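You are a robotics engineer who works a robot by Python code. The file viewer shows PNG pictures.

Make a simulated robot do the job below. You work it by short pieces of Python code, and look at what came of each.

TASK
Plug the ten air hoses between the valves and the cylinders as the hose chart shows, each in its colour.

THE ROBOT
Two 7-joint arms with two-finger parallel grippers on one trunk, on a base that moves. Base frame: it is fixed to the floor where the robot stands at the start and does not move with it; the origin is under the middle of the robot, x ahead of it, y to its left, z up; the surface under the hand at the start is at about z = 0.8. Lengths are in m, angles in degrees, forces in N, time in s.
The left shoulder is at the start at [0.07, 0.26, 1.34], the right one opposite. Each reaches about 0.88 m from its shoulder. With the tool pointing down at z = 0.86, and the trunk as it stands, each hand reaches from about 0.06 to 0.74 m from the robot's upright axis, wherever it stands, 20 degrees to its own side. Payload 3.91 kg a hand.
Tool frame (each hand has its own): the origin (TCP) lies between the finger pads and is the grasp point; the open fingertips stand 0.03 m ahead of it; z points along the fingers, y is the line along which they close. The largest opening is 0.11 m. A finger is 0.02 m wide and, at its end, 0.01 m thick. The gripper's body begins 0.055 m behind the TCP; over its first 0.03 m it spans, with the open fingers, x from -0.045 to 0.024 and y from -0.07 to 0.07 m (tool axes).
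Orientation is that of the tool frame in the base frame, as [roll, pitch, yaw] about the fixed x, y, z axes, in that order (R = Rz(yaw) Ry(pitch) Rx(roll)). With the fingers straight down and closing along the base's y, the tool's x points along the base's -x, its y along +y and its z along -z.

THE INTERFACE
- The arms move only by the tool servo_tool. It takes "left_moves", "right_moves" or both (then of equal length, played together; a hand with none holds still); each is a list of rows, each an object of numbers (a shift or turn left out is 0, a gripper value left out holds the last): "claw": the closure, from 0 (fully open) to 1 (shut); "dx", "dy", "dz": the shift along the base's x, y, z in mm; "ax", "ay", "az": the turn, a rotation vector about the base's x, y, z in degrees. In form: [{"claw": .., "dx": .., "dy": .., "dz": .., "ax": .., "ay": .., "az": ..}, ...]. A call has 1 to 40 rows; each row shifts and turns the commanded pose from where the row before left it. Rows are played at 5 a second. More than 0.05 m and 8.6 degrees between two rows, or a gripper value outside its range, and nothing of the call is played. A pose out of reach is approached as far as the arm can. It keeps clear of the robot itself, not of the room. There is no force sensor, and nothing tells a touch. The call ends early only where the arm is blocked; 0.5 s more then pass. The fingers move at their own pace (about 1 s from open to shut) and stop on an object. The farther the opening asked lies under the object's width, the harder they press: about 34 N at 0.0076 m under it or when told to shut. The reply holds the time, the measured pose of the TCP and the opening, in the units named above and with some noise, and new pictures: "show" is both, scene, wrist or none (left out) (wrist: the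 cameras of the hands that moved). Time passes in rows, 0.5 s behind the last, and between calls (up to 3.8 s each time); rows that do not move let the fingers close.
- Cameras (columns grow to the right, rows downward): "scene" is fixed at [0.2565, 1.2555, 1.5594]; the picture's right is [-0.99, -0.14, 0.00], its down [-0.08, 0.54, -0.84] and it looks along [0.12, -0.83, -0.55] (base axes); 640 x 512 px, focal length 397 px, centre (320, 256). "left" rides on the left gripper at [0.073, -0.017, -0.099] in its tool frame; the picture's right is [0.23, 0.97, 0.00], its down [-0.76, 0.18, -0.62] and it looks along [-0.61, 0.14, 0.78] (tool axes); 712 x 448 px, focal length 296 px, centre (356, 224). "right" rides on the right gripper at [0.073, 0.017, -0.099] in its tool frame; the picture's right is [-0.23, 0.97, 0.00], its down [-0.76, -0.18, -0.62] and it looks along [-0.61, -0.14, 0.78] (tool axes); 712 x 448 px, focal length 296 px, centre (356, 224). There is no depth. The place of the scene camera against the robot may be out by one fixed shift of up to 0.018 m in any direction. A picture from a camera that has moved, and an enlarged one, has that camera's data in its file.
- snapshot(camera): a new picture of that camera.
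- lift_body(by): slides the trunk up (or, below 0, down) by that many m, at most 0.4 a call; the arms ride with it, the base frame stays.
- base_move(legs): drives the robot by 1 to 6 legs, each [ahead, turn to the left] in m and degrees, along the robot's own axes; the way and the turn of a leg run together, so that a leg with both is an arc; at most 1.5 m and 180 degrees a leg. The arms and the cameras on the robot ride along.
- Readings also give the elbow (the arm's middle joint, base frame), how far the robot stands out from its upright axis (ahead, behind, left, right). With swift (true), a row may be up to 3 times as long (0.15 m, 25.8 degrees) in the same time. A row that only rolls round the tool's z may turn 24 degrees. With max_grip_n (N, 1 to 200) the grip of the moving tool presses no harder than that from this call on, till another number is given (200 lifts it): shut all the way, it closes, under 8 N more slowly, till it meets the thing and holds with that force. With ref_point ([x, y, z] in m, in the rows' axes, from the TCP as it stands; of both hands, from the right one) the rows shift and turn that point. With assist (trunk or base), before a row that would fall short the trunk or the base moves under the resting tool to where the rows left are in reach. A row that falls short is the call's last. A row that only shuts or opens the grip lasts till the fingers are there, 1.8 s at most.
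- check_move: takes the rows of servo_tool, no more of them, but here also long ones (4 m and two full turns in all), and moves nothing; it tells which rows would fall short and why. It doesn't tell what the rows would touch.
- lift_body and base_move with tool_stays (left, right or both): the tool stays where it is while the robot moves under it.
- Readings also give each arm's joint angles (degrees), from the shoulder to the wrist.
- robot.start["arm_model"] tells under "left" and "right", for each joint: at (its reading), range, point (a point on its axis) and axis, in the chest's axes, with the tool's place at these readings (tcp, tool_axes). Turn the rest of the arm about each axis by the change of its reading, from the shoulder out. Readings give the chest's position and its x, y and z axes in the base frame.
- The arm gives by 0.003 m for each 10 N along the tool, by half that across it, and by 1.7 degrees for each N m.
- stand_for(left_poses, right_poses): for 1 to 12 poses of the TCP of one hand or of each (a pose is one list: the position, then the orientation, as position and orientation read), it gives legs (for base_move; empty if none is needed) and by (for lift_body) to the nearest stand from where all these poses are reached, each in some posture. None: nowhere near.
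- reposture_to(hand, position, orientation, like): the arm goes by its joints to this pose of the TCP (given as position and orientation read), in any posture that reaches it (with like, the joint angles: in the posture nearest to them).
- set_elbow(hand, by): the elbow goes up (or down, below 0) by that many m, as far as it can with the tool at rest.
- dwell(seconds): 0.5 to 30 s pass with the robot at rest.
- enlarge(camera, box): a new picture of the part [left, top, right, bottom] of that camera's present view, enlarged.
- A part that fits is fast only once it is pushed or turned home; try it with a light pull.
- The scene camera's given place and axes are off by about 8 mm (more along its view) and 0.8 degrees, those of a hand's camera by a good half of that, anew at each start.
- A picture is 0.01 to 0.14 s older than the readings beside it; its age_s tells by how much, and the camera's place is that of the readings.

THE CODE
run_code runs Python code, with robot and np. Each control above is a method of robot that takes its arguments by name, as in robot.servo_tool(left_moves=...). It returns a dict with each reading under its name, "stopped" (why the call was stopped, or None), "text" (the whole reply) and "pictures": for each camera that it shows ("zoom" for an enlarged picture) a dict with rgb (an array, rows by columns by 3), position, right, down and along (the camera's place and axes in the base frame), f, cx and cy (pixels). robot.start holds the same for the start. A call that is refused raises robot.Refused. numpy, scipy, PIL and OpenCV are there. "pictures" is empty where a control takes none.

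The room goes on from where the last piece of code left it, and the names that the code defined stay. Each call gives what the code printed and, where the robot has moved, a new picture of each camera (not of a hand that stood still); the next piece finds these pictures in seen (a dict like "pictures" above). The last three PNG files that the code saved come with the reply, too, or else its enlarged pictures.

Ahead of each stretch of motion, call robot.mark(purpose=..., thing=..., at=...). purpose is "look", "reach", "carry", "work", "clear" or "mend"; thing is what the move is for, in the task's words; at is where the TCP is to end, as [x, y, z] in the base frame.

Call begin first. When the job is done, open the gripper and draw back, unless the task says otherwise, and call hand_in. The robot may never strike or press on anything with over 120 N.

Request:
begin()

```text
The code runs in /workdir/runs/start0.
time: 0.0
left_position: [0.4859, 0.3532, 1.139]
left_orientation: [-180.0, 0.0, 179.9]
left_opening: 0.1099
left_joint angles: [110.2, 49.0, -107.4, 110.5, -83.6, 11.6, 150.1]
left_elbow: [0.3253, 0.5255, 1.4269]
right_position: [0.3095, -0.0699, 1.2703]
right_orientation: [179.9, -0.1, 179.9]
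right_opening: 0.1099
right_joint angles: [125.7, 11.9, -82.2, 135.2, -72.7, 34.4, -138.7]
right_elbow: [0.372, -0.3046, 1.5639]
trunk travel left (down, up): [-0.85, 0.09]
robot x, y, heading: [0.0015, 0.0018, 0.2]
stands out: [0.539, 0.284, 0.602, 0.382]
chest position: [0.0006, -0.0008, 1.3395]
chest axes: [[1.0, 0.0, -0.0002], [0.0, 1.0, -0.0001], [0.0002, 0.0001, 1.0]]
at 0 s; pictures: scene, right, left
```

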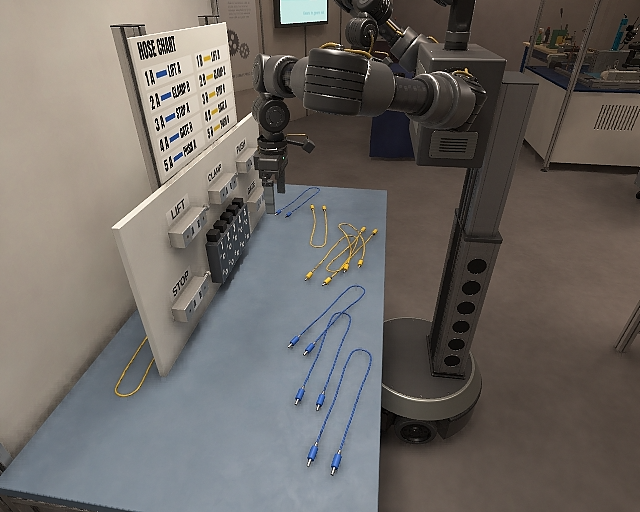

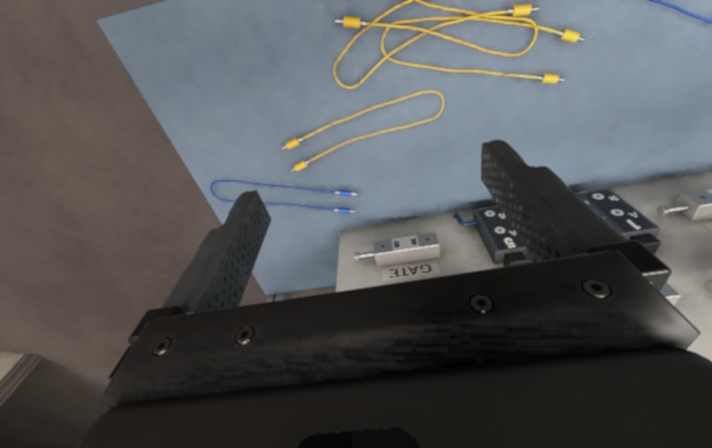

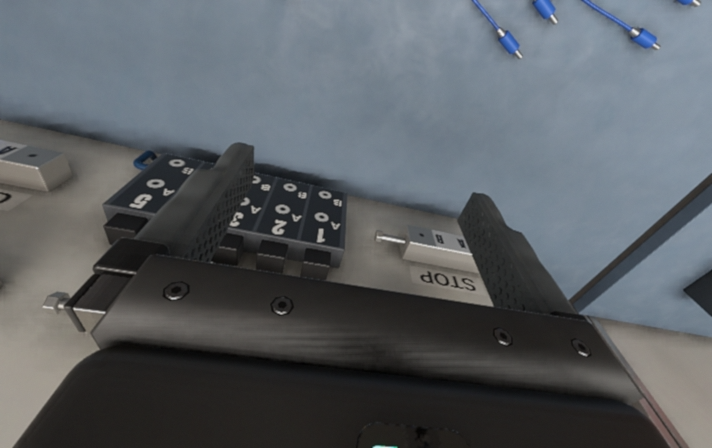

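```python
import json
print(robot.start.keys())
print(robot.start['text'])
print(json.dumps(robot.start['arm_model'],indent=0)[:4000])
from PIL import Image
def save(p,name,s=1):
    im=Image.fromarray(p['rgb'])
    if s!=1: im=im.resize((int(im.width*s),int(im.height*s)),Image.LANCZOS)
    im.save(name)
z=robot.enlarge(camera='scene',box=[120,20,260,200]); save(z['pictures']['zoom'],'a.png'); print({k:v for k,v in z['pictures']['zoom'].items() if k!='rgb'}, z['pictures']['zoom']['rgb'].shape)
z=robot.enlarge(camera='scene',box=[140,130,290,340]); save(z['pictures']['zoom'],'b.png')
z=robot.enlarge(camera='scene',box=[260,170,400,300]); save(z['pictures']['zoom'],'c.png')
```

```text
dict_keys(['stopped', 'text', 'time', 'left_position', 'left_orientation', 'left_opening', 'left_joint angles', 'left_elbow', 'right_position', 'right_orientation', 'right_opening', 'right_joint angles', 'right_elbow', 'trunk travel left (down, up)', 'robot x, y, heading', 'stands out', 'chest position', 'chest axes', 'pictures', 'arm_model'])
time: 0.0
left_position: [0.4859, 0.3532, 1.139]
left_orientation: [-180.0, 0.0, 179.9]
left_opening: 0.1099
left_joint angles: [110.2, 49.0, -107.4, 110.5, -83.6, 11.6, 150.1]
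left_elbow: [0.3253, 0.5255, 1.4269]
right_position: [0.3095, -0.0699, 1.2703]
right_orientation: [179.9, -0.1, 179.9]
right_opening: 0.1099
right_joint angles: [125.7, 11.9, -82.2, 135.2, -72.7, 34.4, -138.7]
right_elbow: [0.372, -0.3046, 1.5639]
trunk travel left (down, up): [-0.85, 0.09]
robot x, y, heading: [0.0015, 0.0018, 0.2]
stands out: [0.539, 0.284, 0.602, 0.382]
chest position: [0.0006, -0.0008, 1.3395]
chest axes: [[1.0, 0.0, -0.0002], [0.0, 1.0, -0.0001], [0.0002, 0.0001, 1.0]]
{
"left": {
"at": [
110.23,
49.04,
-107.38,
110.46,
-83.65,
11.65,
150.07
],
"range": [
[
-66.0,
170.0
],
[
-23.0,
147.0
],
[
-147.0,
147.0
],
[
2.0,
144.0
],
[
-84.0,
84.0
],
[
-115.0,
115.0
],
[
-172.0,
172.0
]
],
"point": [
[
0.0698,
0.1876,
0.0001
],
[
0.0698,
0.26,
0.0001
],
[
0.1396,
0.3457,
0.0259
],
[
0.3267,
0.5263,
0.085
],
[
0.4726,
0.3442,
0.0661
],
[
0.4861,
0.352,
-0.0098
],
[
0.4861,
0.352,
-0.0648
]
],
"axis": [
[
0.0,
-1.0,
-0.0001
],
[
-0.346,
-0.0001,
0.9382
],
[
-0.615,
-0.7552,
-0.2269
],
[
0.1185,
0.196,
-0.9734
],
[
-0.8487,
-0.4888,
-0.2017
],
[
-0.4991,
0.8666,
0.0
],
[
0.0002,
0.0,
1.0
]
],
"slides": [
false,
false,
false,
false,
false,
false,
false
],
"tcp": [
0.4861,
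0.352,
-0.1998
],
"tool_axes": [
[
-1.0,
-0.0001,
0.0002
],
[
-0.0001,
1.0,
0.0
],
[
-0.0002,
0.0,
-1.0
]
]
},
"right": {
"at": [
125.72,
11.87,
-82.23,
135.18,
-72.74,
34.39,
-138.74
],
"range": [
[
-66.0,
170.0
],
[
-23.0,
147.0
],
[
-147.0,
147.0
],
[
2.0,
144.0
],
[
-84.0,
84.0
],
[
-115.0,
115.0
],
[
-172.0,
172.0
]
],
"point": [
[
0.0698,
-0.188,
0.0001
],
[
0.0698,
-0.2603,
0.0
],
[
0.16,
-0.2837,
0.0649
],
[
0.3731,
-0.3082,
0.2234
],
[
0.2757,
-0.0988,
0.1843
],
[
0.3087,
-0.07,
0.1203
],
[
0.3087,
-0.0699,
0.0653
]
],
"axis": [
[
0.0,
-1.0,
-0.0001
],
[
0.584,
0.0001,
-0.8117
],
[
0.7944,
-0.2058,
0.5715
],
[
-0.6012,
-0.1324,
0.788
],
[
0.6213,
0.5427,
0.5652
],
[
-0.6582,
0.7528,
0.0007
],
[
-0.0002,
0.0008,
-1.0
]
],
"slides": [
false,
false,
false,
false,
false,
false,
false
],
"tcp": [
0.3086,
-0.0698,
-0.0697
],
"tool_axes": [
[
-1.0,
0.0016,
0.0002
],
[
0.0016,
1.0,
0.0008
],
[
-0.0002,
0.0008,
-1.0
]
]
}
}
{'position': array([0.2565, 1.2555, 1.5594]), 'right': array([-0.9899, -0.1415,  0.    ]), 'down': array([-0.0775,  0.5422, -0.8367]), 'along': array([ 0.1184, -0.8282, -0.5477]), 'f': 1130.5, 'cx': 689.8, 'cy': 671.3, 'age_s': 0.036} (512, 640, 3)
at 0 s; pictures: a.png, b.png, c.png
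```

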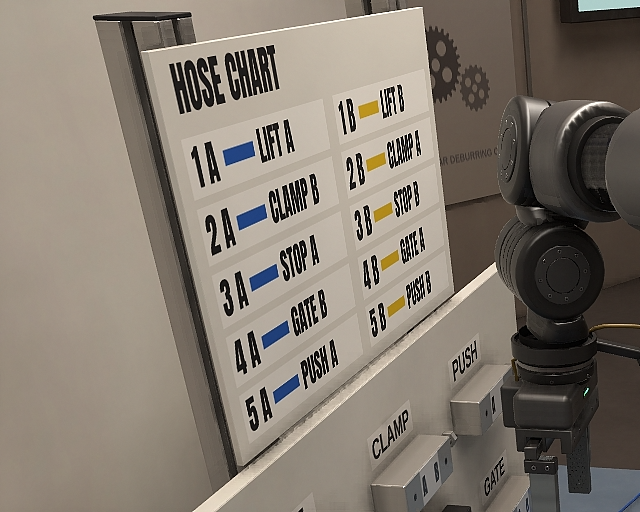

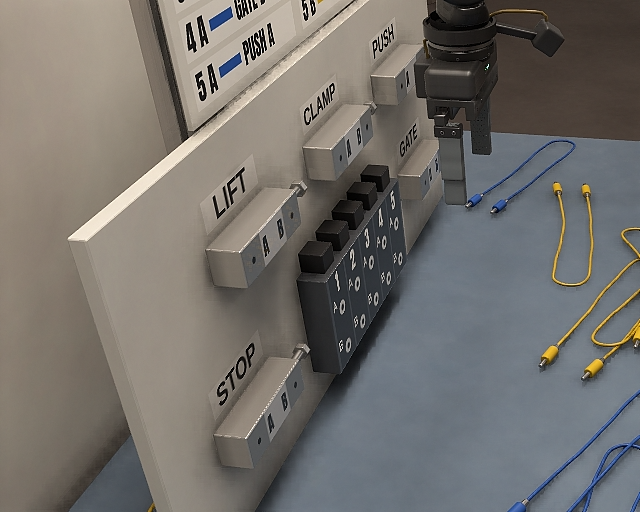

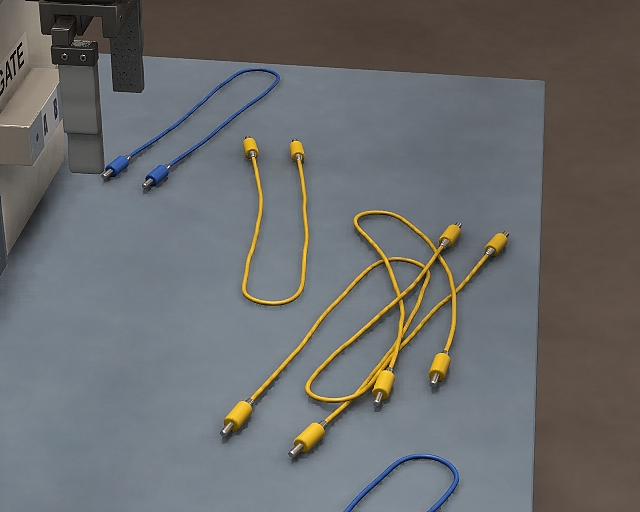

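```python
z=robot.enlarge(camera='scene',box=[260,275,410,490]); save(z['pictures']['zoom'],'a.png')
z=robot.enlarge(camera='scene',box=[90,300,210,410]); save(z['pictures']['zoom'],'b.png')
z=robot.enlarge(camera='scene',box=[135,25,242,185]); save(z['pictures']['zoom'],'c.png')
```

```text
at 0 s; pictures: a.png, b.png, c.png
```

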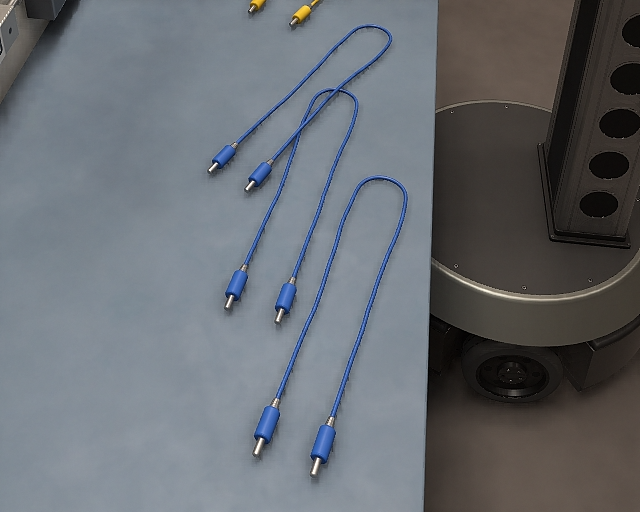

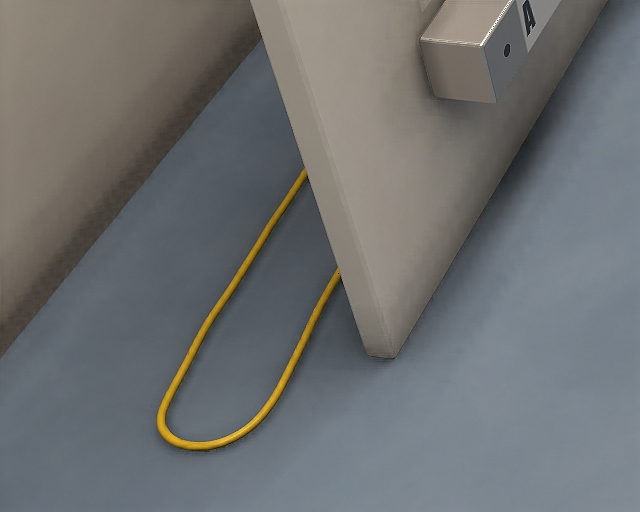

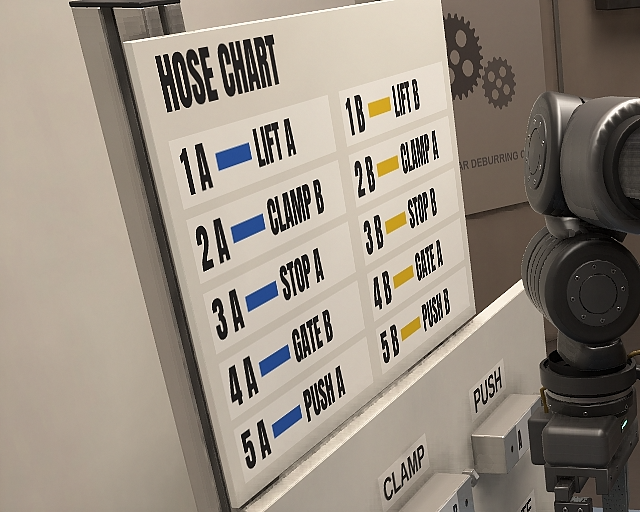

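```python
z=robot.enlarge(camera='right',box=[330,160,712,320]); save(z['pictures']['zoom'],'a.png')
z=robot.enlarge(camera='left',box=[80,130,400,300]); save(z['pictures']['zoom'],'b.png')
z=robot.enlarge(camera='right',box=[180,0,620,240]); save(z['pictures']['zoom'],'c.png')
```

```text
at 0 s; pictures: a.png, b.png, c.png
```

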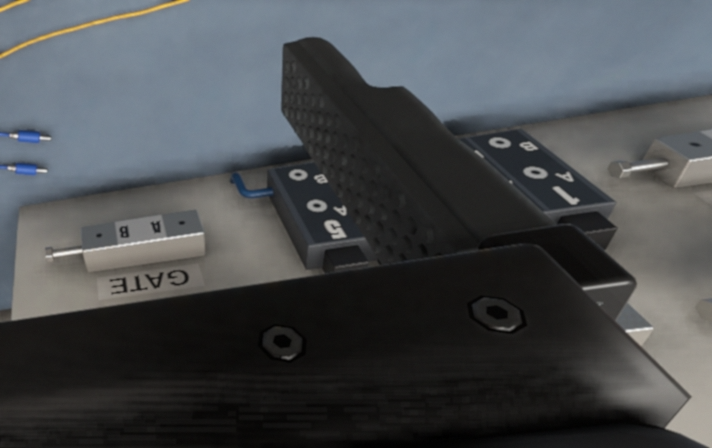

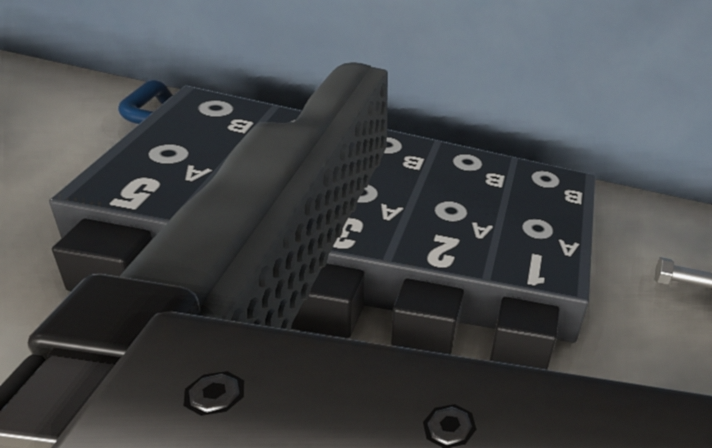

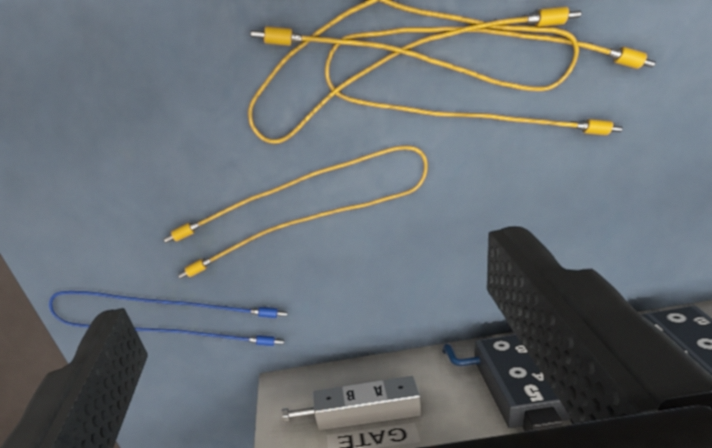

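```python
import time,cv2
from scipy.spatial.transform import Rotation as Rot
def ray(p,u,v):
    d=np.array(p['along'])+np.array(p['right'])*(u-p['cx'])/p['f']+np.array(p['down'])*(v-p['cy'])/p['f']
    return np.array(p['position'],float),d/np.linalg.norm(d)
def onplane(p,u,v,z=0.8,n=(0,0,1)):
    o,d=ray(p,u,v); n=np.array(n,float)
    return o+d*(z-o@n)/(d@n)
def proj(p,X):
    X=np.array(X,float)-np.array(p['position'])
    return np.stack([p['cx']+p['f']*(X@p['right'])/(X@p['along']),p['cy']+p['f']*(X@p['down'])/(X@p['along'])],-1)
def tri(rays):
    A=np.zeros((3,3));b=np.zeros(3)
    for o,d in rays:
        M=np.eye(3)-np.outer(d,d);A+=M;b+=M@o
    X=np.linalg.solve(A,b)
    return X,[float(np.linalg.norm((np.eye(3)-np.outer(d,d))@(X-o))) for o,d in rays]
np.set_printoptions(precision=4,suppress=True)
P0=robot.start['pictures']
for k in P0: print(k,{a:b for a,b in P0[k].items() if a!='rgb'})
S=P0['scene'];L0=P0['left'];R0=P0['right']
for nm,uv in dict(tFR=(387,190),tnear=(378,510),board_bl=(163,376),loop=(120,395),tfarleft=(2,485),tfar2=(135,311),b1=(311,458),b2=(336,463),b1loop=(362,350),b3=(299,395),b4=(321,400),b5=(294,341),b6=(309,348),y1=(309,276),y2=(326,281),y3=(344,267),y4=(361,262),y5=(364,229),y6=(376,232),y7=(312,207),y8=(324,208),bb1=(278,212),bb2=(288,214),bbloop=(318,187)).items():
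    print(nm,onplane(S,*uv,0.805))
print('1A',tri([ray(L0,321,217),ray(S,222.3,255.5)]))
```

```text
scene {'position': array([0.2565, 1.2555, 1.5594]), 'right': array([-0.9899, -0.1415,  0.    ]), 'down': array([-0.0775,  0.5422, -0.8367]), 'along': array([ 0.1184, -0.8282, -0.5477]), 'f': 397.4, 'cx': 320.0, 'cy': 256.0, 'age_s': 0.036}
right {'position': array([ 0.2361, -0.0535,  1.3688]), 'right': array([ 0.2285,  0.9736, -0.0013]), 'down': array([ 0.7615, -0.178 ,  0.6231]), 'along': array([ 0.6065, -0.1434, -0.7821]), 'f': 296.3, 'cx': 356.0, 'cy': 224.0, 'age_s': 0.022}
left {'position': array([0.4122, 0.3366, 1.2375]), 'right': array([-0.2274,  0.9738,  0.0004]), 'down': array([0.7624, 0.1777, 0.6223]), 'along': array([ 0.6059,  0.1418, -0.7828]), 'f': 296.3, 'cx': 356.0, 'cy': 224.0, 'age_s': 0.027}
tFR [ 0.1908 -0.4833  0.805 ]
tnear [0.2038 0.9054 0.805 ]
board_bl [0.7147 0.6819 0.805 ]
loop [0.7857 0.7462 0.805 ]
tfarleft [0.8908 0.9606 0.805 ]
tfar2 [0.9029 0.4741 0.805 ]
b1 [0.3351 0.8295 0.805 ]
b2 [0.2858 0.8325 0.805 ]
b1loop [0.2519 0.5322 0.805 ]
b3 [0.3854 0.689  0.805 ]
b4 [0.3344 0.6951 0.805 ]
b5 [0.4294 0.5257 0.805 ]
b6 [0.3866 0.5445 0.805 ]
y1 [0.438  0.2361 0.805 ]
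y2 [0.3804 0.2549 0.805 ]
y3 [0.3311 0.1696 0.805 ]
y4 [0.2768 0.1318 0.805 ]
y5 [ 0.2781 -0.0981  0.805 ]
y6 [ 0.2316 -0.0811  0.805 ]
y7 [ 0.5075 -0.2586  0.805 ]
y8 [ 0.4555 -0.2564  0.805 ]
bb1 [ 0.6404 -0.1922  0.805 ]
bb2 [ 0.5954 -0.1803  0.805 ]
bbloop [ 0.513  -0.4722  0.805 ]
1A (array([0.6641, 0.345 , 0.9264]), [0.009586134504918437, 0.00958613450491822])
at 0 s; pictures: none, as the robot has not moved
```

```python
z=robot.enlarge(camera='right',box=[200,180,400,310]); save(z['pictures']['zoom'],'a.png')
z=robot.enlarge(camera='left',box=[480,130,712,380]); save(z['pictures']['zoom'],'b.png')
z=robot.enlarge(camera='scene',box=[0,260,220,512]); save(z['pictures']['zoom'],'c.png')
```

```text
at 0 s; pictures: a.png, b.png, c.png
```

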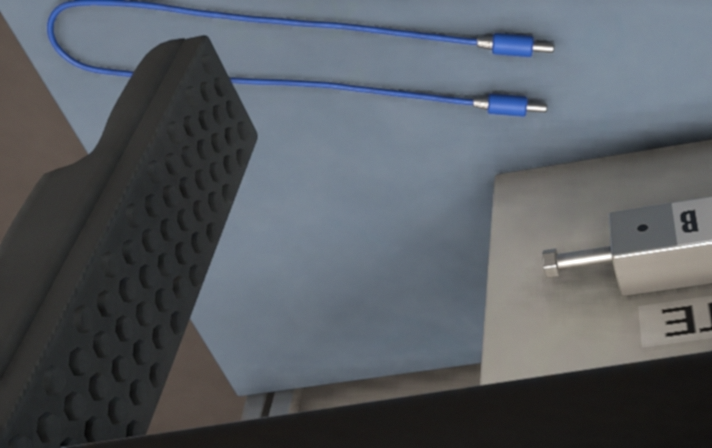

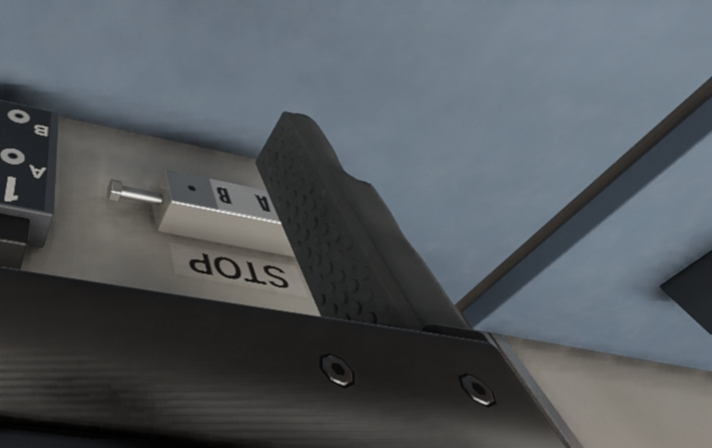

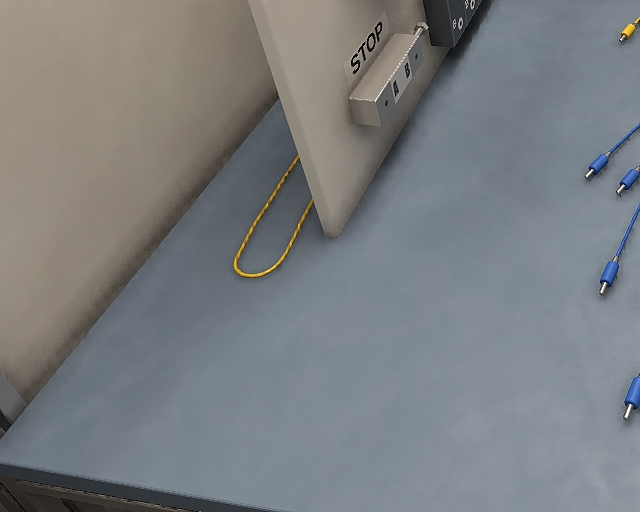

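```python
def zoom(cam,u,v,k=6):
    W,H=(640,512) if cam=='scene' else (712,448)
    w,h=W/k,H/k
    l=min(max(u-w/2,0),W-w);t=min(max(v-h/2,0),H-h)
    r=robot.enlarge(camera=cam,box=[float(l),float(t),float(l+w),float(t+h)])
    return r['pictures']['zoom']
Za=zoom('left',530,35);save(Za,'a.png',1.5);print({k:v for k,v in Za.items() if k!='rgb'})
Zb=zoom('left',300,205);save(Zb,'b.png',1.5);print({k:v for k,v in Zb.items() if k!='rgb'})
Zc=zoom('scene',323,450);save(Zc,'c.png',1.5);print({k:v for k,v in Zc.items() if k!='rgb'})
for i in range(4):
    r=robot.snapshot(camera='left');print(r.keys(),r['text'][:300],r['pictures']['left']['position'],r['pictures']['left']['along'])
```

```text
{'position': array([0.4122, 0.3366, 1.2375]), 'right': array([-0.2274,  0.9738,  0.0004]), 'down': array([0.7624, 0.1777, 0.6223]), 'along': array([ 0.6059,  0.1418, -0.7828]), 'f': 1776.8, 'cx': -687.5, 'cy': 1343.4, 'age_s': 0.027}
{'position': array([0.4122, 0.3366, 1.2375]), 'right': array([-0.2274,  0.9738,  0.0004]), 'down': array([0.7624, 0.1777, 0.6223]), 'along': array([ 0.6059,  0.1418, -0.7828]), 'f': 1778.6, 'cx': 692.2, 'cy': 338.1, 'age_s': 0.027}
{'position': array([0.2565, 1.2555, 1.5594]), 'right': array([-0.9899, -0.1415,  0.    ]), 'down': array([-0.0775,  0.5422, -0.8367]), 'along': array([ 0.1184, -0.8282, -0.5477]), 'f': 2382.8, 'cx': 302.0, 'cy': -907.1, 'age_s': 0.036}
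dict_keys(['stopped', 'text', 'taken', 'pictures']) taken [0.4122 0.3366 1.2375] [ 0.6059  0.1418 -0.7828]
dict_keys(['stopped', 'text', 'taken', 'pictures']) taken [0.4122 0.3366 1.2375] [ 0.6059  0.1418 -0.7828]
dict_keys(['stopped', 'text', 'taken', 'pictures']) taken [0.4122 0.3366 1.2375] [ 0.6059  0.1418 -0.7828]
dict_keys(['stopped', 'text', 'taken', 'pictures']) taken [0.4122 0.3366 1.2375] [ 0.6059  0.1418 -0.7828]
at 0 s; pictures: a.png, b.png, c.png
```

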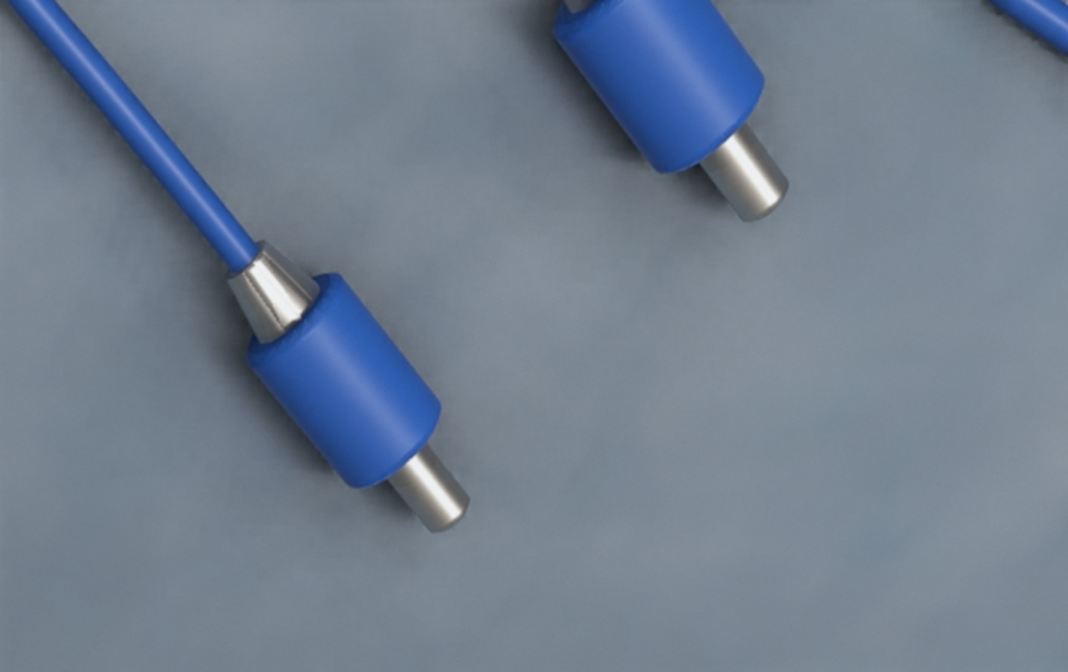

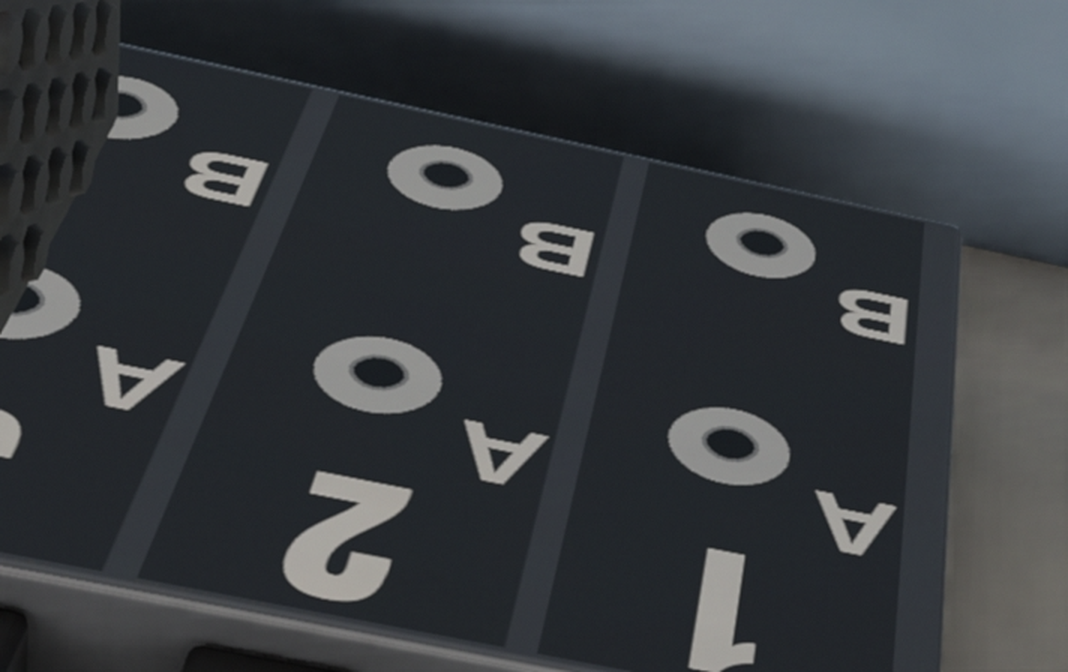

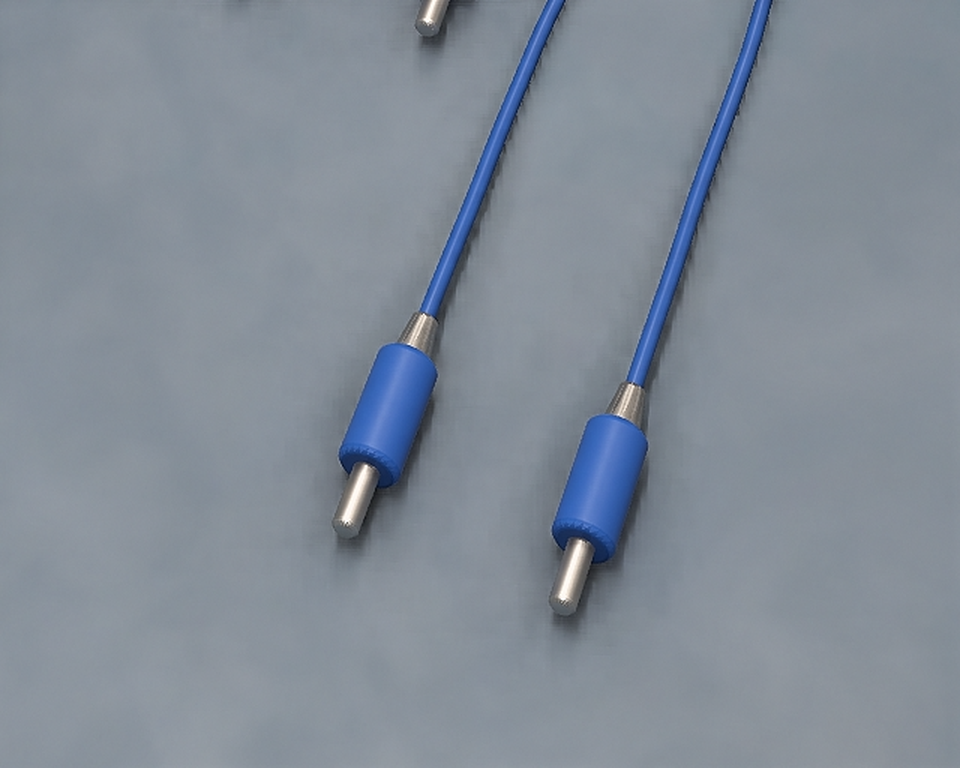

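```python
for i in range(4):
    r=robot.dwell(seconds=0.5)
    s=robot.snapshot(camera='left')['pictures']['left']
    print(r['time'],r['left_position'],r['left_orientation'],r['right_position'],r['right_orientation'],r['robot x, y, heading'],r['chest position'],r['left_joint angles'],s['position'],s['along'],s['right'])
Za=zoom('scene',228,255);save(Za,'a.png',1.5);print({k:v for k,v in Za.items() if k in('f','cx','cy')})
Zb=zoom('scene',228,175);save(Zb,'b.png',1.5);print({k:v for k,v in Zb.items() if k in('f','cx','cy')})
Zc=zoom('scene',195,260,4);save(Zc,'c.png',1.5);print({k:v for k,v in Zc.items() if k in('f','cx','cy')})
```

```text
0.5 [0.4859, 0.3532, 1.139] [-180.0, 0.0, 179.9] [0.3095, -0.0698, 1.2703] [179.9, -0.1, 179.9] [0.0015, 0.0018, 0.2] [0.0006, -0.0008, 1.3395] [110.2, 49.0, -107.4, 110.5, -83.6, 11.7, 150.1] [0.4122 0.3367 1.2375] [ 0.6059  0.1419 -0.7828] [-0.2277  0.9738  0.0003]
1.0 [0.4859, 0.3532, 1.139] [-180.0, 0.0, 179.9] [0.3095, -0.0698, 1.2703] [179.9, -0.1, 179.9] [0.0015, 0.0018, 0.2] [0.0006, -0.0008, 1.3395] [110.2, 49.0, -107.4, 110.5, -83.6, 11.6, 150.1] [0.4122 0.3366 1.2375] [ 0.6059  0.1418 -0.7828] [-0.2275  0.9738  0.0004]
1.5 [0.4859, 0.3532, 1.139] [-180.0, 0.0, 179.9] [0.3096, -0.0699, 1.2703] [179.9, -0.1, 179.9] [0.0015, 0.0018, 0.2] [0.0006, -0.0008, 1.3395] [110.2, 49.0, -107.4, 110.5, -83.6, 11.6, 150.1] [0.4122 0.3366 1.2375] [ 0.6059  0.1418 -0.7828] [-0.2275  0.9738  0.0004]
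2.0 [0.4859, 0.3532, 1.139] [-180.0, 0.0, 179.9] [0.3095, -0.0698, 1.2703] [179.9, -0.1, 179.9] [0.0015, 0.0018, 0.2] [0.0006, -0.0008, 1.3395] [110.2, 49.0, -107.4, 110.5, -83.6, 11.6, 150.1] [0.4122 0.3366 1.2375] [ 0.6059  0.1418 -0.7828] [-0.2275  0.9738  0.0004]
{'f': 2382.8, 'cx': 871.6, 'cy': 262.0}
{'f': 2382.8, 'cx': 871.6, 'cy': 741.6}
{'f': 1589.7, 'cx': 820.0, 'cy': 240.0}
at 2 s; pictures: scene, a.png, b.png, c.png
```

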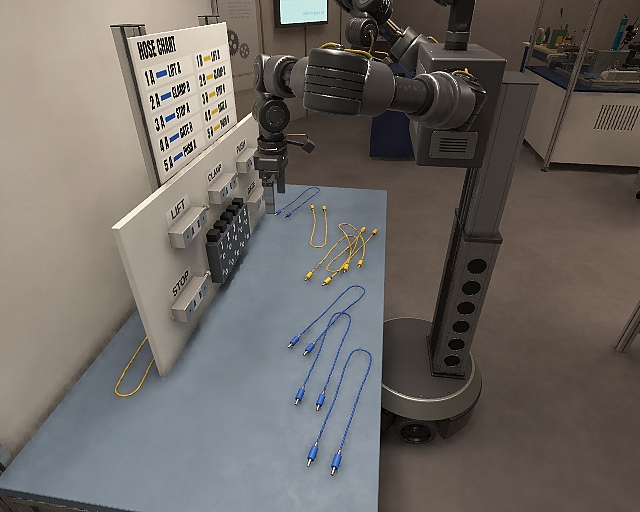

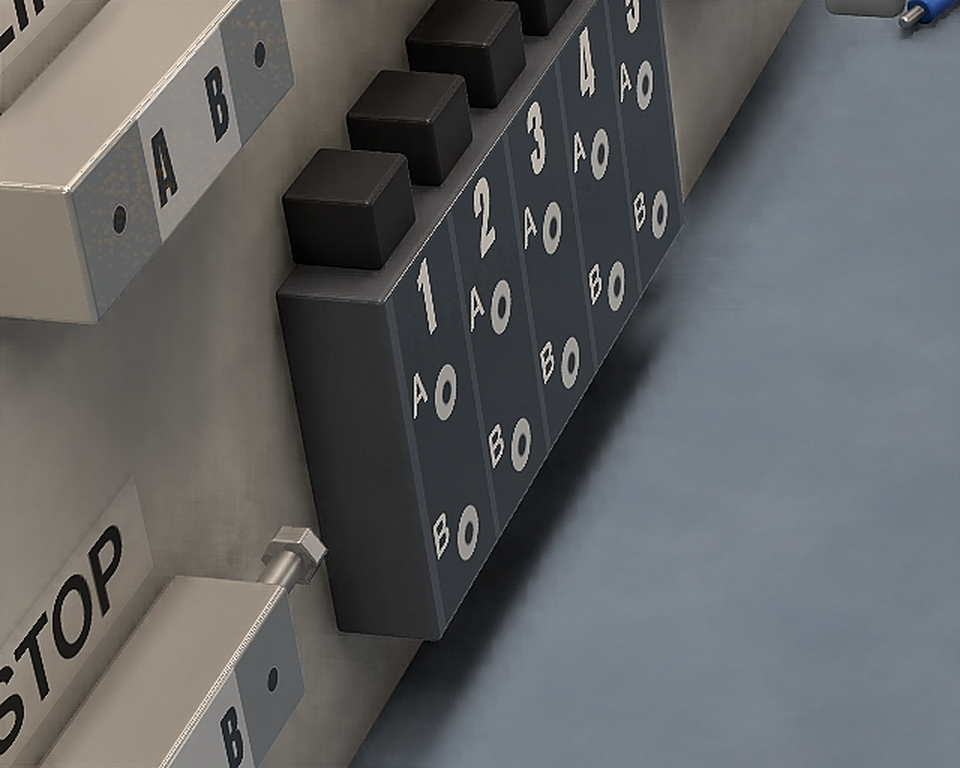

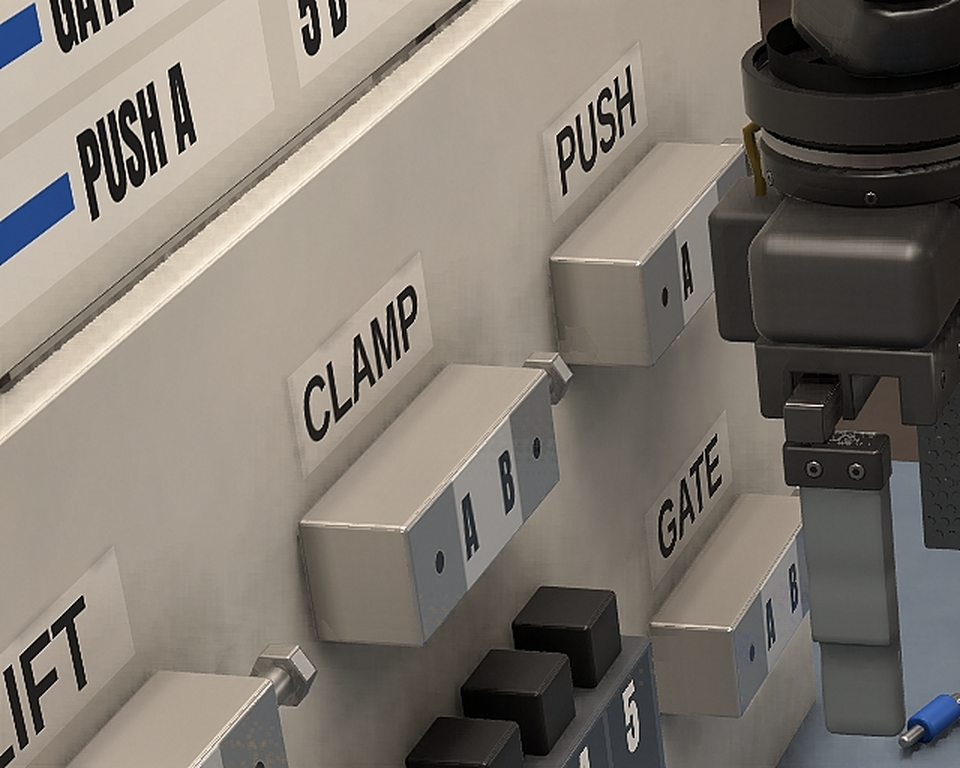

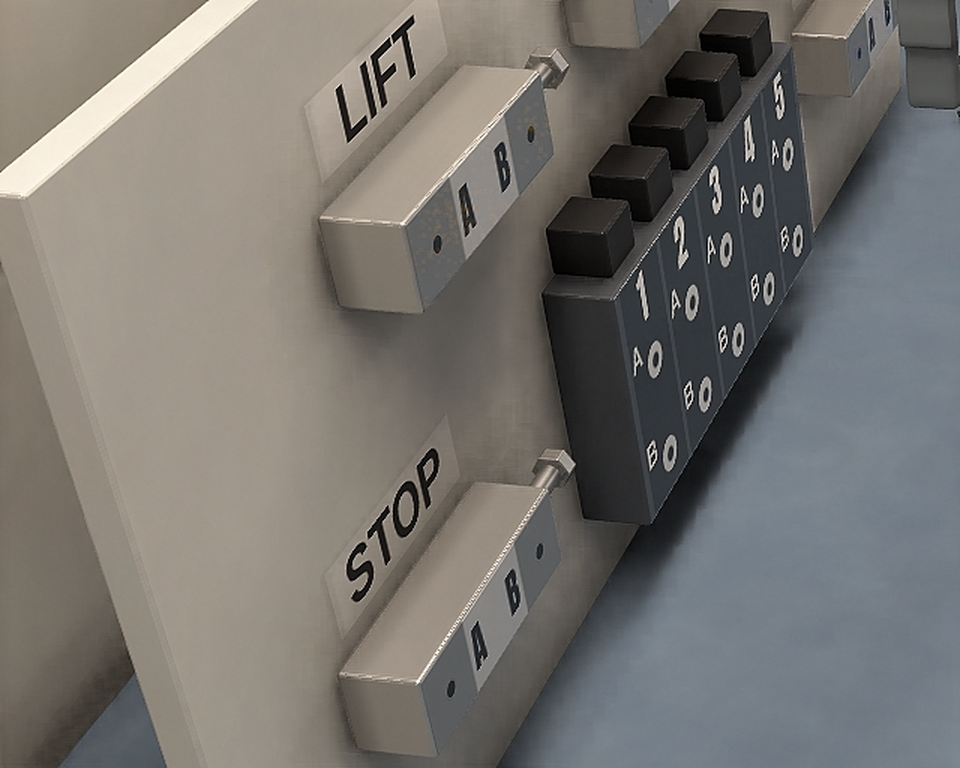

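```python
from scipy import ndimage as ndi
from PIL import ImageDraw
def darkblob(Z,u,v,rad=25,frac=0.5):
    g=Z['rgb'].astype(float).mean(2); g=ndi.gaussian_filter(g,0.7)
    H,W=g.shape
    u0,v0=int(round(u)),int(round(v))
    x0,x1,y0,y1=max(u0-rad,0),min(u0+rad+1,W),max(v0-rad,0),min(v0+rad+1,H)
    sub=g[y0:y1,x0:x1]
    best=None
    lo,hi=np.percentile(sub,1),np.percentile(sub,90)
    for fr in (frac,0.35,0.65,0.25):
        m=sub<lo+(hi-lo)*fr
        lab,n=ndi.label(m)
        for i in range(1,n+1):
            ys,xs=np.nonzero(lab==i)
            if len(xs)<12 or xs.min()==0 or ys.min()==0 or xs.max()==sub.shape[1]-1 or ys.max()==sub.shape[0]-1: continue
            c=np.array([xs.mean()+x0+.5,ys.mean()+y0+.5])
            C=np.cov(xs,ys); ev=np.sqrt(np.maximum(np.linalg.eigvalsh(C),1e-6))*2
            fill=len(xs)/(np.pi*ev[0]*ev[1])
            if fill<0.9: continue
            d=np.hypot(*(c-[u,v]))
            if best is None or d<best[0]: best=(d,c,ev,fill)
        if best is not None: break
    return best
OBS=[]  # dict(cam,view,pose,xy,id)
def campose(Z): return (np.array(Z['position'],float),np.stack([Z['right'],Z['down'],Z['along']],1).astype(float))
def addobs(cam,view,Z,uv,pid,sig=1.0):
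    OBS.append(dict(cam=cam,view=view,pose=campose(Z),xy=((uv[0]-Z['cx'])/Z['f'],(uv[1]-Z['cy'])/Z['f']),id=pid,sig=sig/Z['f']))
def toz(P,Z,u,v): return ((u-P['cx'])/P['f']*Z['f']+Z['cx'],(v-P['cy'])/P['f']*Z['f']+Z['cy'])
def fromz(P,Z,u,v): return toz(Z,P,u,v)
sa={'1A':(446,391),'1B':(468,532),'2A':(500,306),'2B':(521,444),'3A':(552,227),'3B':(570,362),'4A':(599,153),'4B':(616,285),'5A':(644,85),'5B':(659,214),'LIFTA':(119,219),'LIFTB':(260,54),'STOPB':(273,680)}
sb={'CLAMPA':(440,562),'CLAMPB':(536,447),'PUSHA':(665,297),'GATEA':(752,653)}
for Z,dd in((Za,sa),(Zb,sb)):
    for k,(u,v) in dd.items():
        b=darkblob(Z,u/1.5,v/1.5,14); print(k,None if b is None else (b[1]*1.5,b[2]))
        addobs('scene',0,Z,b[1] if b is not None and b[0]<3 else (u/1.5,v/1.5),k)
b=darkblob(Zc,451/1.5,689/1.5,10);print(b);addobs('scene',0,Zc,b[1],'STOPA')
ims=[]
for cam,P,dd in (('left',L0,{'1A':(321,217),'1B':(325,195),'2A':(282,209),'2B':(290,187),'5A':(155,183),'5B':(176,163),'STOPB':(422,235),'GATEA':(33,156)}),
                 ('right',R0,{'1A':(617,213),'1B':(597,197),'5A':(500,230),'5B':(489,214),'GATEA':(427,239),'GATEB':(384,246),'STOPB':(703,197)})):
    for k,(u,v) in dd.items():
        Z=zoom(cam,u,v); uu,vv=toz(P,Z,u,v)
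        b=darkblob(Z,uu,vv,35); print(cam,k,b)
        if b is not None:
            addobs(cam,0,Z,b[1],k)
            im=Image.fromarray(Z['rgb']);d=ImageDraw.Draw(im);x,y=b[1];d.line([x-4,y,x+4,y],fill='red');d.line([x,y-4,x,y+4],fill='red')
            ims.append(im.crop((int(x)-60,int(y)-60,int(x)+60,int(y)+60)))
def sheet(ims,name,n=6):
    w=max(i.width for i in ims);h=max(i.height for i in ims)
    o=Image.new('RGB',(w*min(n,len(ims)),h*((len(ims)+n-1)//n)))
    for i,m in enumerate(ims): o.paste(m,((i%n)*w,(i//n)*h))
    o.save(name)
sheet(ims,'a.png')
```

```text
1A (array([446.8958, 392.3333]), array([2.915 , 7.9314]))
1B (array([469.0078, 533.4375]), array([2.67  , 7.7494]))
2A (array([501.873 , 307.5861]), array([2.5907, 7.5761]))
2B (array([522.1  , 444.875]), array([2.6643, 7.3582]))
3A (array([553.1864, 228.3955]), array([2.4117, 7.4175]))
3B (array([571.5, 363. ]), array([2.0726, 7.389 ]))
4A (array([601.2206, 154.3088]), array([2.3368, 7.0916]))
4B (array([617.3088, 286.5441]), array([2.3209, 7.1066]))
5A (array([645.6223,  84.8457]), array([2.2815, 6.7412]))
5B (array([660.2267, 215.3198]), array([2.0396, 6.8033]))
LIFTA (array([119.7717, 219.5413]), array([4.0787, 9.0452]))
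LIFTB (array([259.8667,  55.    ]), array([3.4727, 8.3391]))
STOPB (array([272.9038, 679.5577]), array([3.0658, 8.1532]))
CLAMPA (array([439.8984, 561.9844]), array([2.7658, 7.4894]))
CLAMPB (array([536.5556, 448.3889]), array([2.4962, 7.0008]))
PUSHA (array([664.8553, 297.    ]), array([1.9554, 6.3544]))
GATEA (array([751.8851, 652.8851]), array([1.9553, 6.1933]))
(np.float64(0.21321352774380783), array([300.6628, 459.5465]), array([2.3574, 5.8993]), np.float64(0.9842185453115055))
left 1A (np.float64(5.032834514581007), array([361.0383, 223.9971]), array([ 9.7643, 16.6297]), np.float64(0.9977957533356814))
left 1B (np.float64(2.815691401707546), array([358.033 , 222.0567]), array([ 8.0687, 15.0025]), np.float64(0.9966047847595613))
left 2A (np.float64(4.877149597485342), array([360.8704, 224.3204]), array([10.0071, 17.2188]), np.float64(0.9975506998639114))
left 2B (np.float64(1.7640233204665), array([357.63 , 224.725]), array([ 8.1815, 15.6041]), np.float64(0.9973268957814616))
left 5A (np.float64(4.309878403452766), array([360.1201, 225.6839]), array([ 9.852 , 21.2975]), np.float64(0.9982071286170245))
left 5B (np.float64(5.894639166791724), array([361.8958, 222.8874]), array([ 8.1392, 18.6145]), np.float64(0.9979605073693729))
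left STOPB (np.float64(1.6376955776661553), array([354.4038, 224.4808]), array([ 7.8822, 14.739 ]), np.float64(0.997326851483038))
left GATEA (np.float64(3.713852889288622), array([195.2314, 221.7807]), array([ 8.3   , 25.3256]), np.float64(0.9979228678908028))
right 1A (np.float64(4.677602237646385), array([358.1616, 219.9299]), array([ 6.7199, 15.5755]), np.float64(0.997508725916266))
right 1B (np.float64(8.926683972682094), array([363.3599, 219.2004]), array([ 5.8938, 13.9338]), np.float64(0.9961273277281874))
right 5A (np.float64(0.9254180727831584), array([356.1978, 224.8885]), array([ 7.102, 12.502]), np.float64(0.9966321079025188))
right 5B (np.float64(6.5030546346098435), array([361.6704, 220.8632]), array([ 6.151 , 11.5823]), np.float64(0.9963561773173991))
right GATEA (np.float64(4.10912373183025), array([359.2024, 226.5049]), array([ 6.4698, 10.1316]), np.float64(0.9954898937212964))
right GATEB (np.float64(5.047660053936634), array([351.0479, 225.0532]), array([6.0978, 9.8575]), np.float64(0.9955638354531392))
right STOPB (np.float64(2.3024672473377112), array([657.934 , 226.3611]), array([ 5.6203, 16.3859]), np.float64(0.9954335586840658))
at 2 s; pictures: a.png
```

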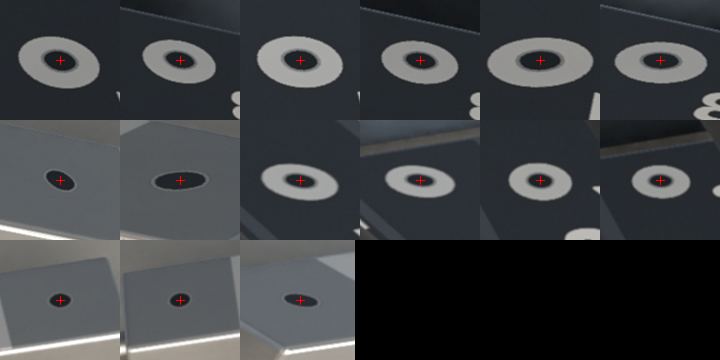

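```python
from scipy.optimize import least_squares
CYL=['LIFT','CLAMP','PUSH','STOP','GATE']
names=['x0','y0','zA','yaw','p','dzB','dxc','s']+[c+'y' for c in CYL]+['zU','zL']
B0=dict(x0=0.665,y0=0.25,zA=0.93,yaw=0,p=0.048,dzB=0.055,dxc=0.0,s=0.08,LIFTy=0.48,CLAMPy=0.25,PUSHy=0.02,STOPy=0.48,GATEy=0.02,zU=1.1,zL=0.9)
def ports(B):
    c,s=np.cos(B['yaw']),np.sin(B['yaw']);out={}
    def W(dx,dy,z): return np.array([B['x0']+c*dx-s*dy,B['y0']+s*dx+c*dy,z])
    for i in range(1,6):
        out[f'{i}A']=W(0,-(i-3)*B['p'],B['zA']);out[f'{i}B']=W(0,-(i-3)*B['p'],B['zA']-B['dzB'])
    for k in CYL:
        z=B['zU'] if k in CYL[:3] else B['zL']
        out[k+'A']=W(B['dxc'],B[k+'y']-B['y0']+B['s']/2,z);out[k+'B']=W(B['dxc'],B[k+'y']-B['y0']-B['s']/2,z)
    return out
CC={c:np.zeros(6) for c in('scene','left','right')}
def corr(pose,c6):
    p,R=pose
    return p+R@c6[:3],R@Rot.from_rotvec(c6[3:]).as_matrix()
FREE={}
def BA(verbose=True,vs=(0.0004,0.0008)):
    global B0,CC,PORT,VC
    views=sorted({(o['cam'],o['view']) for o in OBS if o['cam']!='scene'},key=str)
    pk=ports(B0)
    fr=sorted({o['id'] for o in OBS if o['id'] not in pk})
    for k in fr:
        if k not in FREE:
            rs=[]
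            for o in OBS:
                if o['id']==k:
                    p,R=corr(o['pose'],CC[o['cam']]);d=R@np.array([*o['xy'],1]);rs.append((p,d/np.linalg.norm(d)))
            FREE[k]=tri(rs)[0]
    x0=np.concatenate([[B0[n] for n in names]]+[CC[c] for c in('scene','left','right')]+[np.zeros(6*len(views))]+[FREE[k] for k in fr])
    nb=len(names)
    def unpack(x):
        B=dict(zip(names,x[:nb]));C={c:x[nb+6*i:nb+6*i+6] for i,c in enumerate(('scene','left','right'))}
        V={v:x[nb+18+6*i:nb+24+6*i] for i,v in enumerate(views)}
        o=nb+18+6*len(views);F={k:x[o+3*i:o+3*i+3] for i,k in enumerate(fr)}
        return B,C,V,F
    def res(x):
        B,C,V,F=unpack(x);pt=ports(B);pt.update(F);r=[];cache={}
        for o in OBS:
            key=(o['cam'],o['view'])
            if key not in cache:
                ps=corr(o['pose'],C[o['cam']])
                if key in V: ps=corr(ps,V[key])
                cache[key]=ps
            p,R=cache[key];q=R.T@(pt[o['id']]-p)
            r+=[(q[0]/q[2]-o['xy'][0])/o['sig'],(q[1]/q[2]-o['xy'][1])/o['sig']]
        r+=list(C['scene']/np.array([.012,.012,.015,.01,.01,.01]))
        for c in('left','right'): r+=list(C[c]/np.array([.003,.003,.005,.006,.006,.006]))
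        for v in views: r+=list(V[v]/np.array([vs[0]]*3+[vs[1]]*3))
        tz=[F[k][2] for k in fr if k.startswith('T')]
        if tz: r+=[(z-np.mean(tz))/0.0005 for z in tz]
        return np.array(r)
    s=least_squares(res,x0,x_scale='jac')
    B0,CC,VC,F=unpack(s.x);FREE.update(F);PORT=ports(B0)
    sd=np.sqrt(np.diag(np.linalg.pinv(s.jac.T@s.jac)))
    if verbose:
        print('rms',np.sqrt(np.mean(s.fun[:2*len(OBS)]**2)),'max',np.abs(s.fun[:2*len(OBS)]).max())
        print({n:(round(float(B0[n]),4),round(float(sd[i]),4)) for i,n in enumerate(names)})
        for i,c in enumerate(('scene','left','right')): print(c,CC[c][:3]*1000,np.degrees(CC[c][3:]),'sd',sd[nb+6*i:nb+6*i+3]*1000)
    return s
s=BA()
for k,v in PORT.items():print(k,v)
```

```text
rms 0.15130031919954165 max 0.41724483337750573
{'x0': (0.6558, 0.0042), 'y0': (0.2407, 0.0026), 'zA': (0.9217, 0.0049), 'yaw': (-0.0192, 0.0039), 'p': (0.0522, 0.0004), 'dzB': (0.0552, 0.0005), 'dxc': (0.0, 0.0003), 's': (0.0904, 0.0009), 'LIFTy': (0.4745, 0.0041), 'CLAMPy': (0.2435, 0.0036), 'PUSHy': (0.0129, 0.0042), 'STOPy': (0.5349, 0.004), 'GATEy': (-0.0476, 0.0032), 'zU': (1.0877, 0.004), 'zL': (0.9166, 0.005)}
scene [-0.7777  8.4881  3.5977] [-0.0837  0.4051  0.264 ] sd [ 6.2904  5.8792 10.0375]
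left [-0.6115  1.6111 -1.3602] [ 0.0234 -0.1606 -0.2434] sd [2.5704 2.4627 3.8161]
right [-0.0513 -1.4073 -0.05  ] [ 0.3823  0.0742 -0.1982] sd [2.8067 2.4955 3.6525]
1A [0.6578 0.3451 0.9217]
1B [0.6578 0.3451 0.8665]
2A [0.6568 0.2929 0.9217]
2B [0.6568 0.2929 0.8665]
3A [0.6558 0.2407 0.9217]
3B [0.6558 0.2407 0.8665]
4A [0.6548 0.1885 0.9217]
4B [0.6548 0.1885 0.8665]
5A [0.6538 0.1363 0.9217]
5B [0.6538 0.1363 0.8665]
LIFTA [0.6612 0.5197 1.0877]
LIFTB [0.6594 0.4293 1.0877]
CLAMPA [0.6567 0.2887 1.0877]
CLAMPB [0.655  0.1984 1.0877]
PUSHA [0.6523 0.0581 1.0877]
PUSHB [ 0.6506 -0.0323  1.0877]
STOPA [0.6623 0.58   0.9166]
STOPB [0.6606 0.4896 0.9166]
GATEA [ 0.6512 -0.0023  0.9166]
GATEB [ 0.6494 -0.0927  0.9166]
at 2 s; pictures: none, as the robot has not moved
```

```python
AM=robot.start['arm_model']
def rodr(a,t):
    K=np.array([[0,-a[2],a[1]],[a[2],0,-a[0]],[-a[1],a[0],0]]);return np.eye(3)+np.sin(t)*K+(1-np.cos(t))*K@K
ARM={}
for h in('left','right'):
    m=AM[h];ax=np.array(m['axis']);ax/=np.linalg.norm(ax,axis=1)[:,None]
    ARM[h]=dict(q0=np.radians(m['at']),lim=np.radians(m['range']),pt=np.array(m['point']),ax=ax,tcp=np.array(m['tcp']),R=Rot.from_matrix(np.array(m['tool_axes']).T).as_matrix())
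def fk(h,q,full=False):
    a=ARM[h];R=np.eye(3);t=np.zeros(3);P=[];A=[]
    for i in range(7):
        P.append(R@a['pt'][i]+t);A.append(R@a['ax'][i])
        Ri=rodr(a['ax'][i],q[i]-a['q0'][i]);t=R@(a['pt'][i]-Ri@a['pt'][i])+t;R=R@Ri
    p=R@a['tcp']+t;Rt=R@a['R']
    return (p,Rt,np.array(P),np.array(A)) if full else (p,Rt)
def rv(R): return Rot.from_matrix(R).as_rotvec()
def ik(h,p,R,q,iters=60,marg=0.03):
    lim=ARM[h]['lim'];q=np.array(q,float);lo,hi=lim[:,0]+marg,lim[:,1]-marg
    for it in range(iters):
        pp,RR,P,A=fk(h,q,True)
        e=np.r_[p-pp,0.25*rv(R@RR.T)]
        if np.linalg.norm(e)<3e-4: return q,True
        J=np.r_[np.cross(A,pp-P).T,0.25*A.T]
        for _ in range(3):
            dq=J.T@np.linalg.solve(J@J.T+1e-4*np.eye(6),e)
            bad=((q<=lo+1e-6)&(dq<0))|((q>=hi-1e-6)&(dq>0))
            if not bad.any():break
            J[:,bad]=0
        dq*=min(1,0.4/(np.abs(dq).max()+1e-9));q=np.clip(q+dq,lo,hi)
    return q,False
def toolR(d,th,roll=0):
    d=np.array(d,float);d/=np.linalg.norm(d);up=np.array([0,0,1.]);up=up-d*(up@d);up/=np.linalg.norm(up)
    t=np.radians(th);z=d*np.sin(t)-up*np.cos(t);x=d*np.cos(t)+up*np.sin(t)
    return rodr(d,np.radians(roll))@np.stack([x,np.cross(z,x),z],1)
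for h in ARM:
    print(h,fk(h,np.zeros(7),True)[2],fk(h,np.zeros(7),True)[3],fk(h,np.zeros(7))[0])
def cp(Z,cam):
    p,R=corr(campose(Z),CC[cam]);o=dict(Z);o.update(position=p,right=R[:,0],down=R[:,1],along=R[:,2]);return o
Za=zoom('left',510,42);Zb=zoom('left',645,38);Zc=zoom('scene',302,345)
save(Za,'a.png');save(Zb,'b.png');save(Zc,'c.png')
```

```text
left [[ 0.0698  0.1876  0.0001]
 [ 0.0698  0.26    0.0001]
 [ 0.0699  0.26   -0.1134]
 [ 0.101   0.26   -0.3782]
 [ 0.0701  0.2601 -0.6103]
 [ 0.0701  0.2601 -0.6878]
 [ 0.0701  0.2601 -0.7428]] [[ 0.     -1.     -0.0001]
 [ 1.     -0.      0.0002]
 [-0.0002 -0.0002  1.    ]
 [-0.0001 -1.     -0.0002]
 [ 1.     -0.0001  0.0003]
 [-0.0001 -1.     -0.0003]
 [-0.0003 -0.0002  1.    ]] [ 0.0702  0.2601 -0.8778]
right [[ 0.0698 -0.188   0.0001]
 [ 0.0697 -0.2603  0.0001]
 [ 0.0698 -0.2603 -0.1134]
 [ 0.1008 -0.2603 -0.3783]
 [ 0.0698 -0.2603 -0.6105]
 [ 0.0699 -0.2603 -0.688 ]
 [ 0.0698 -0.2603 -0.743 ]] [[ 0.     -1.     -0.0001]
 [-1.      0.     -0.0002]
 [ 0.0002  0.0001 -1.    ]
 [-0.     -1.     -0.    ]
 [-1.      0.     -0.0002]
 [-0.     -1.     -0.0001]
 [ 0.0003  0.0001 -1.    ]] [ 0.0698 -0.2603 -0.878 ]
at 2 s; pictures: a.png, b.png, c.png
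```

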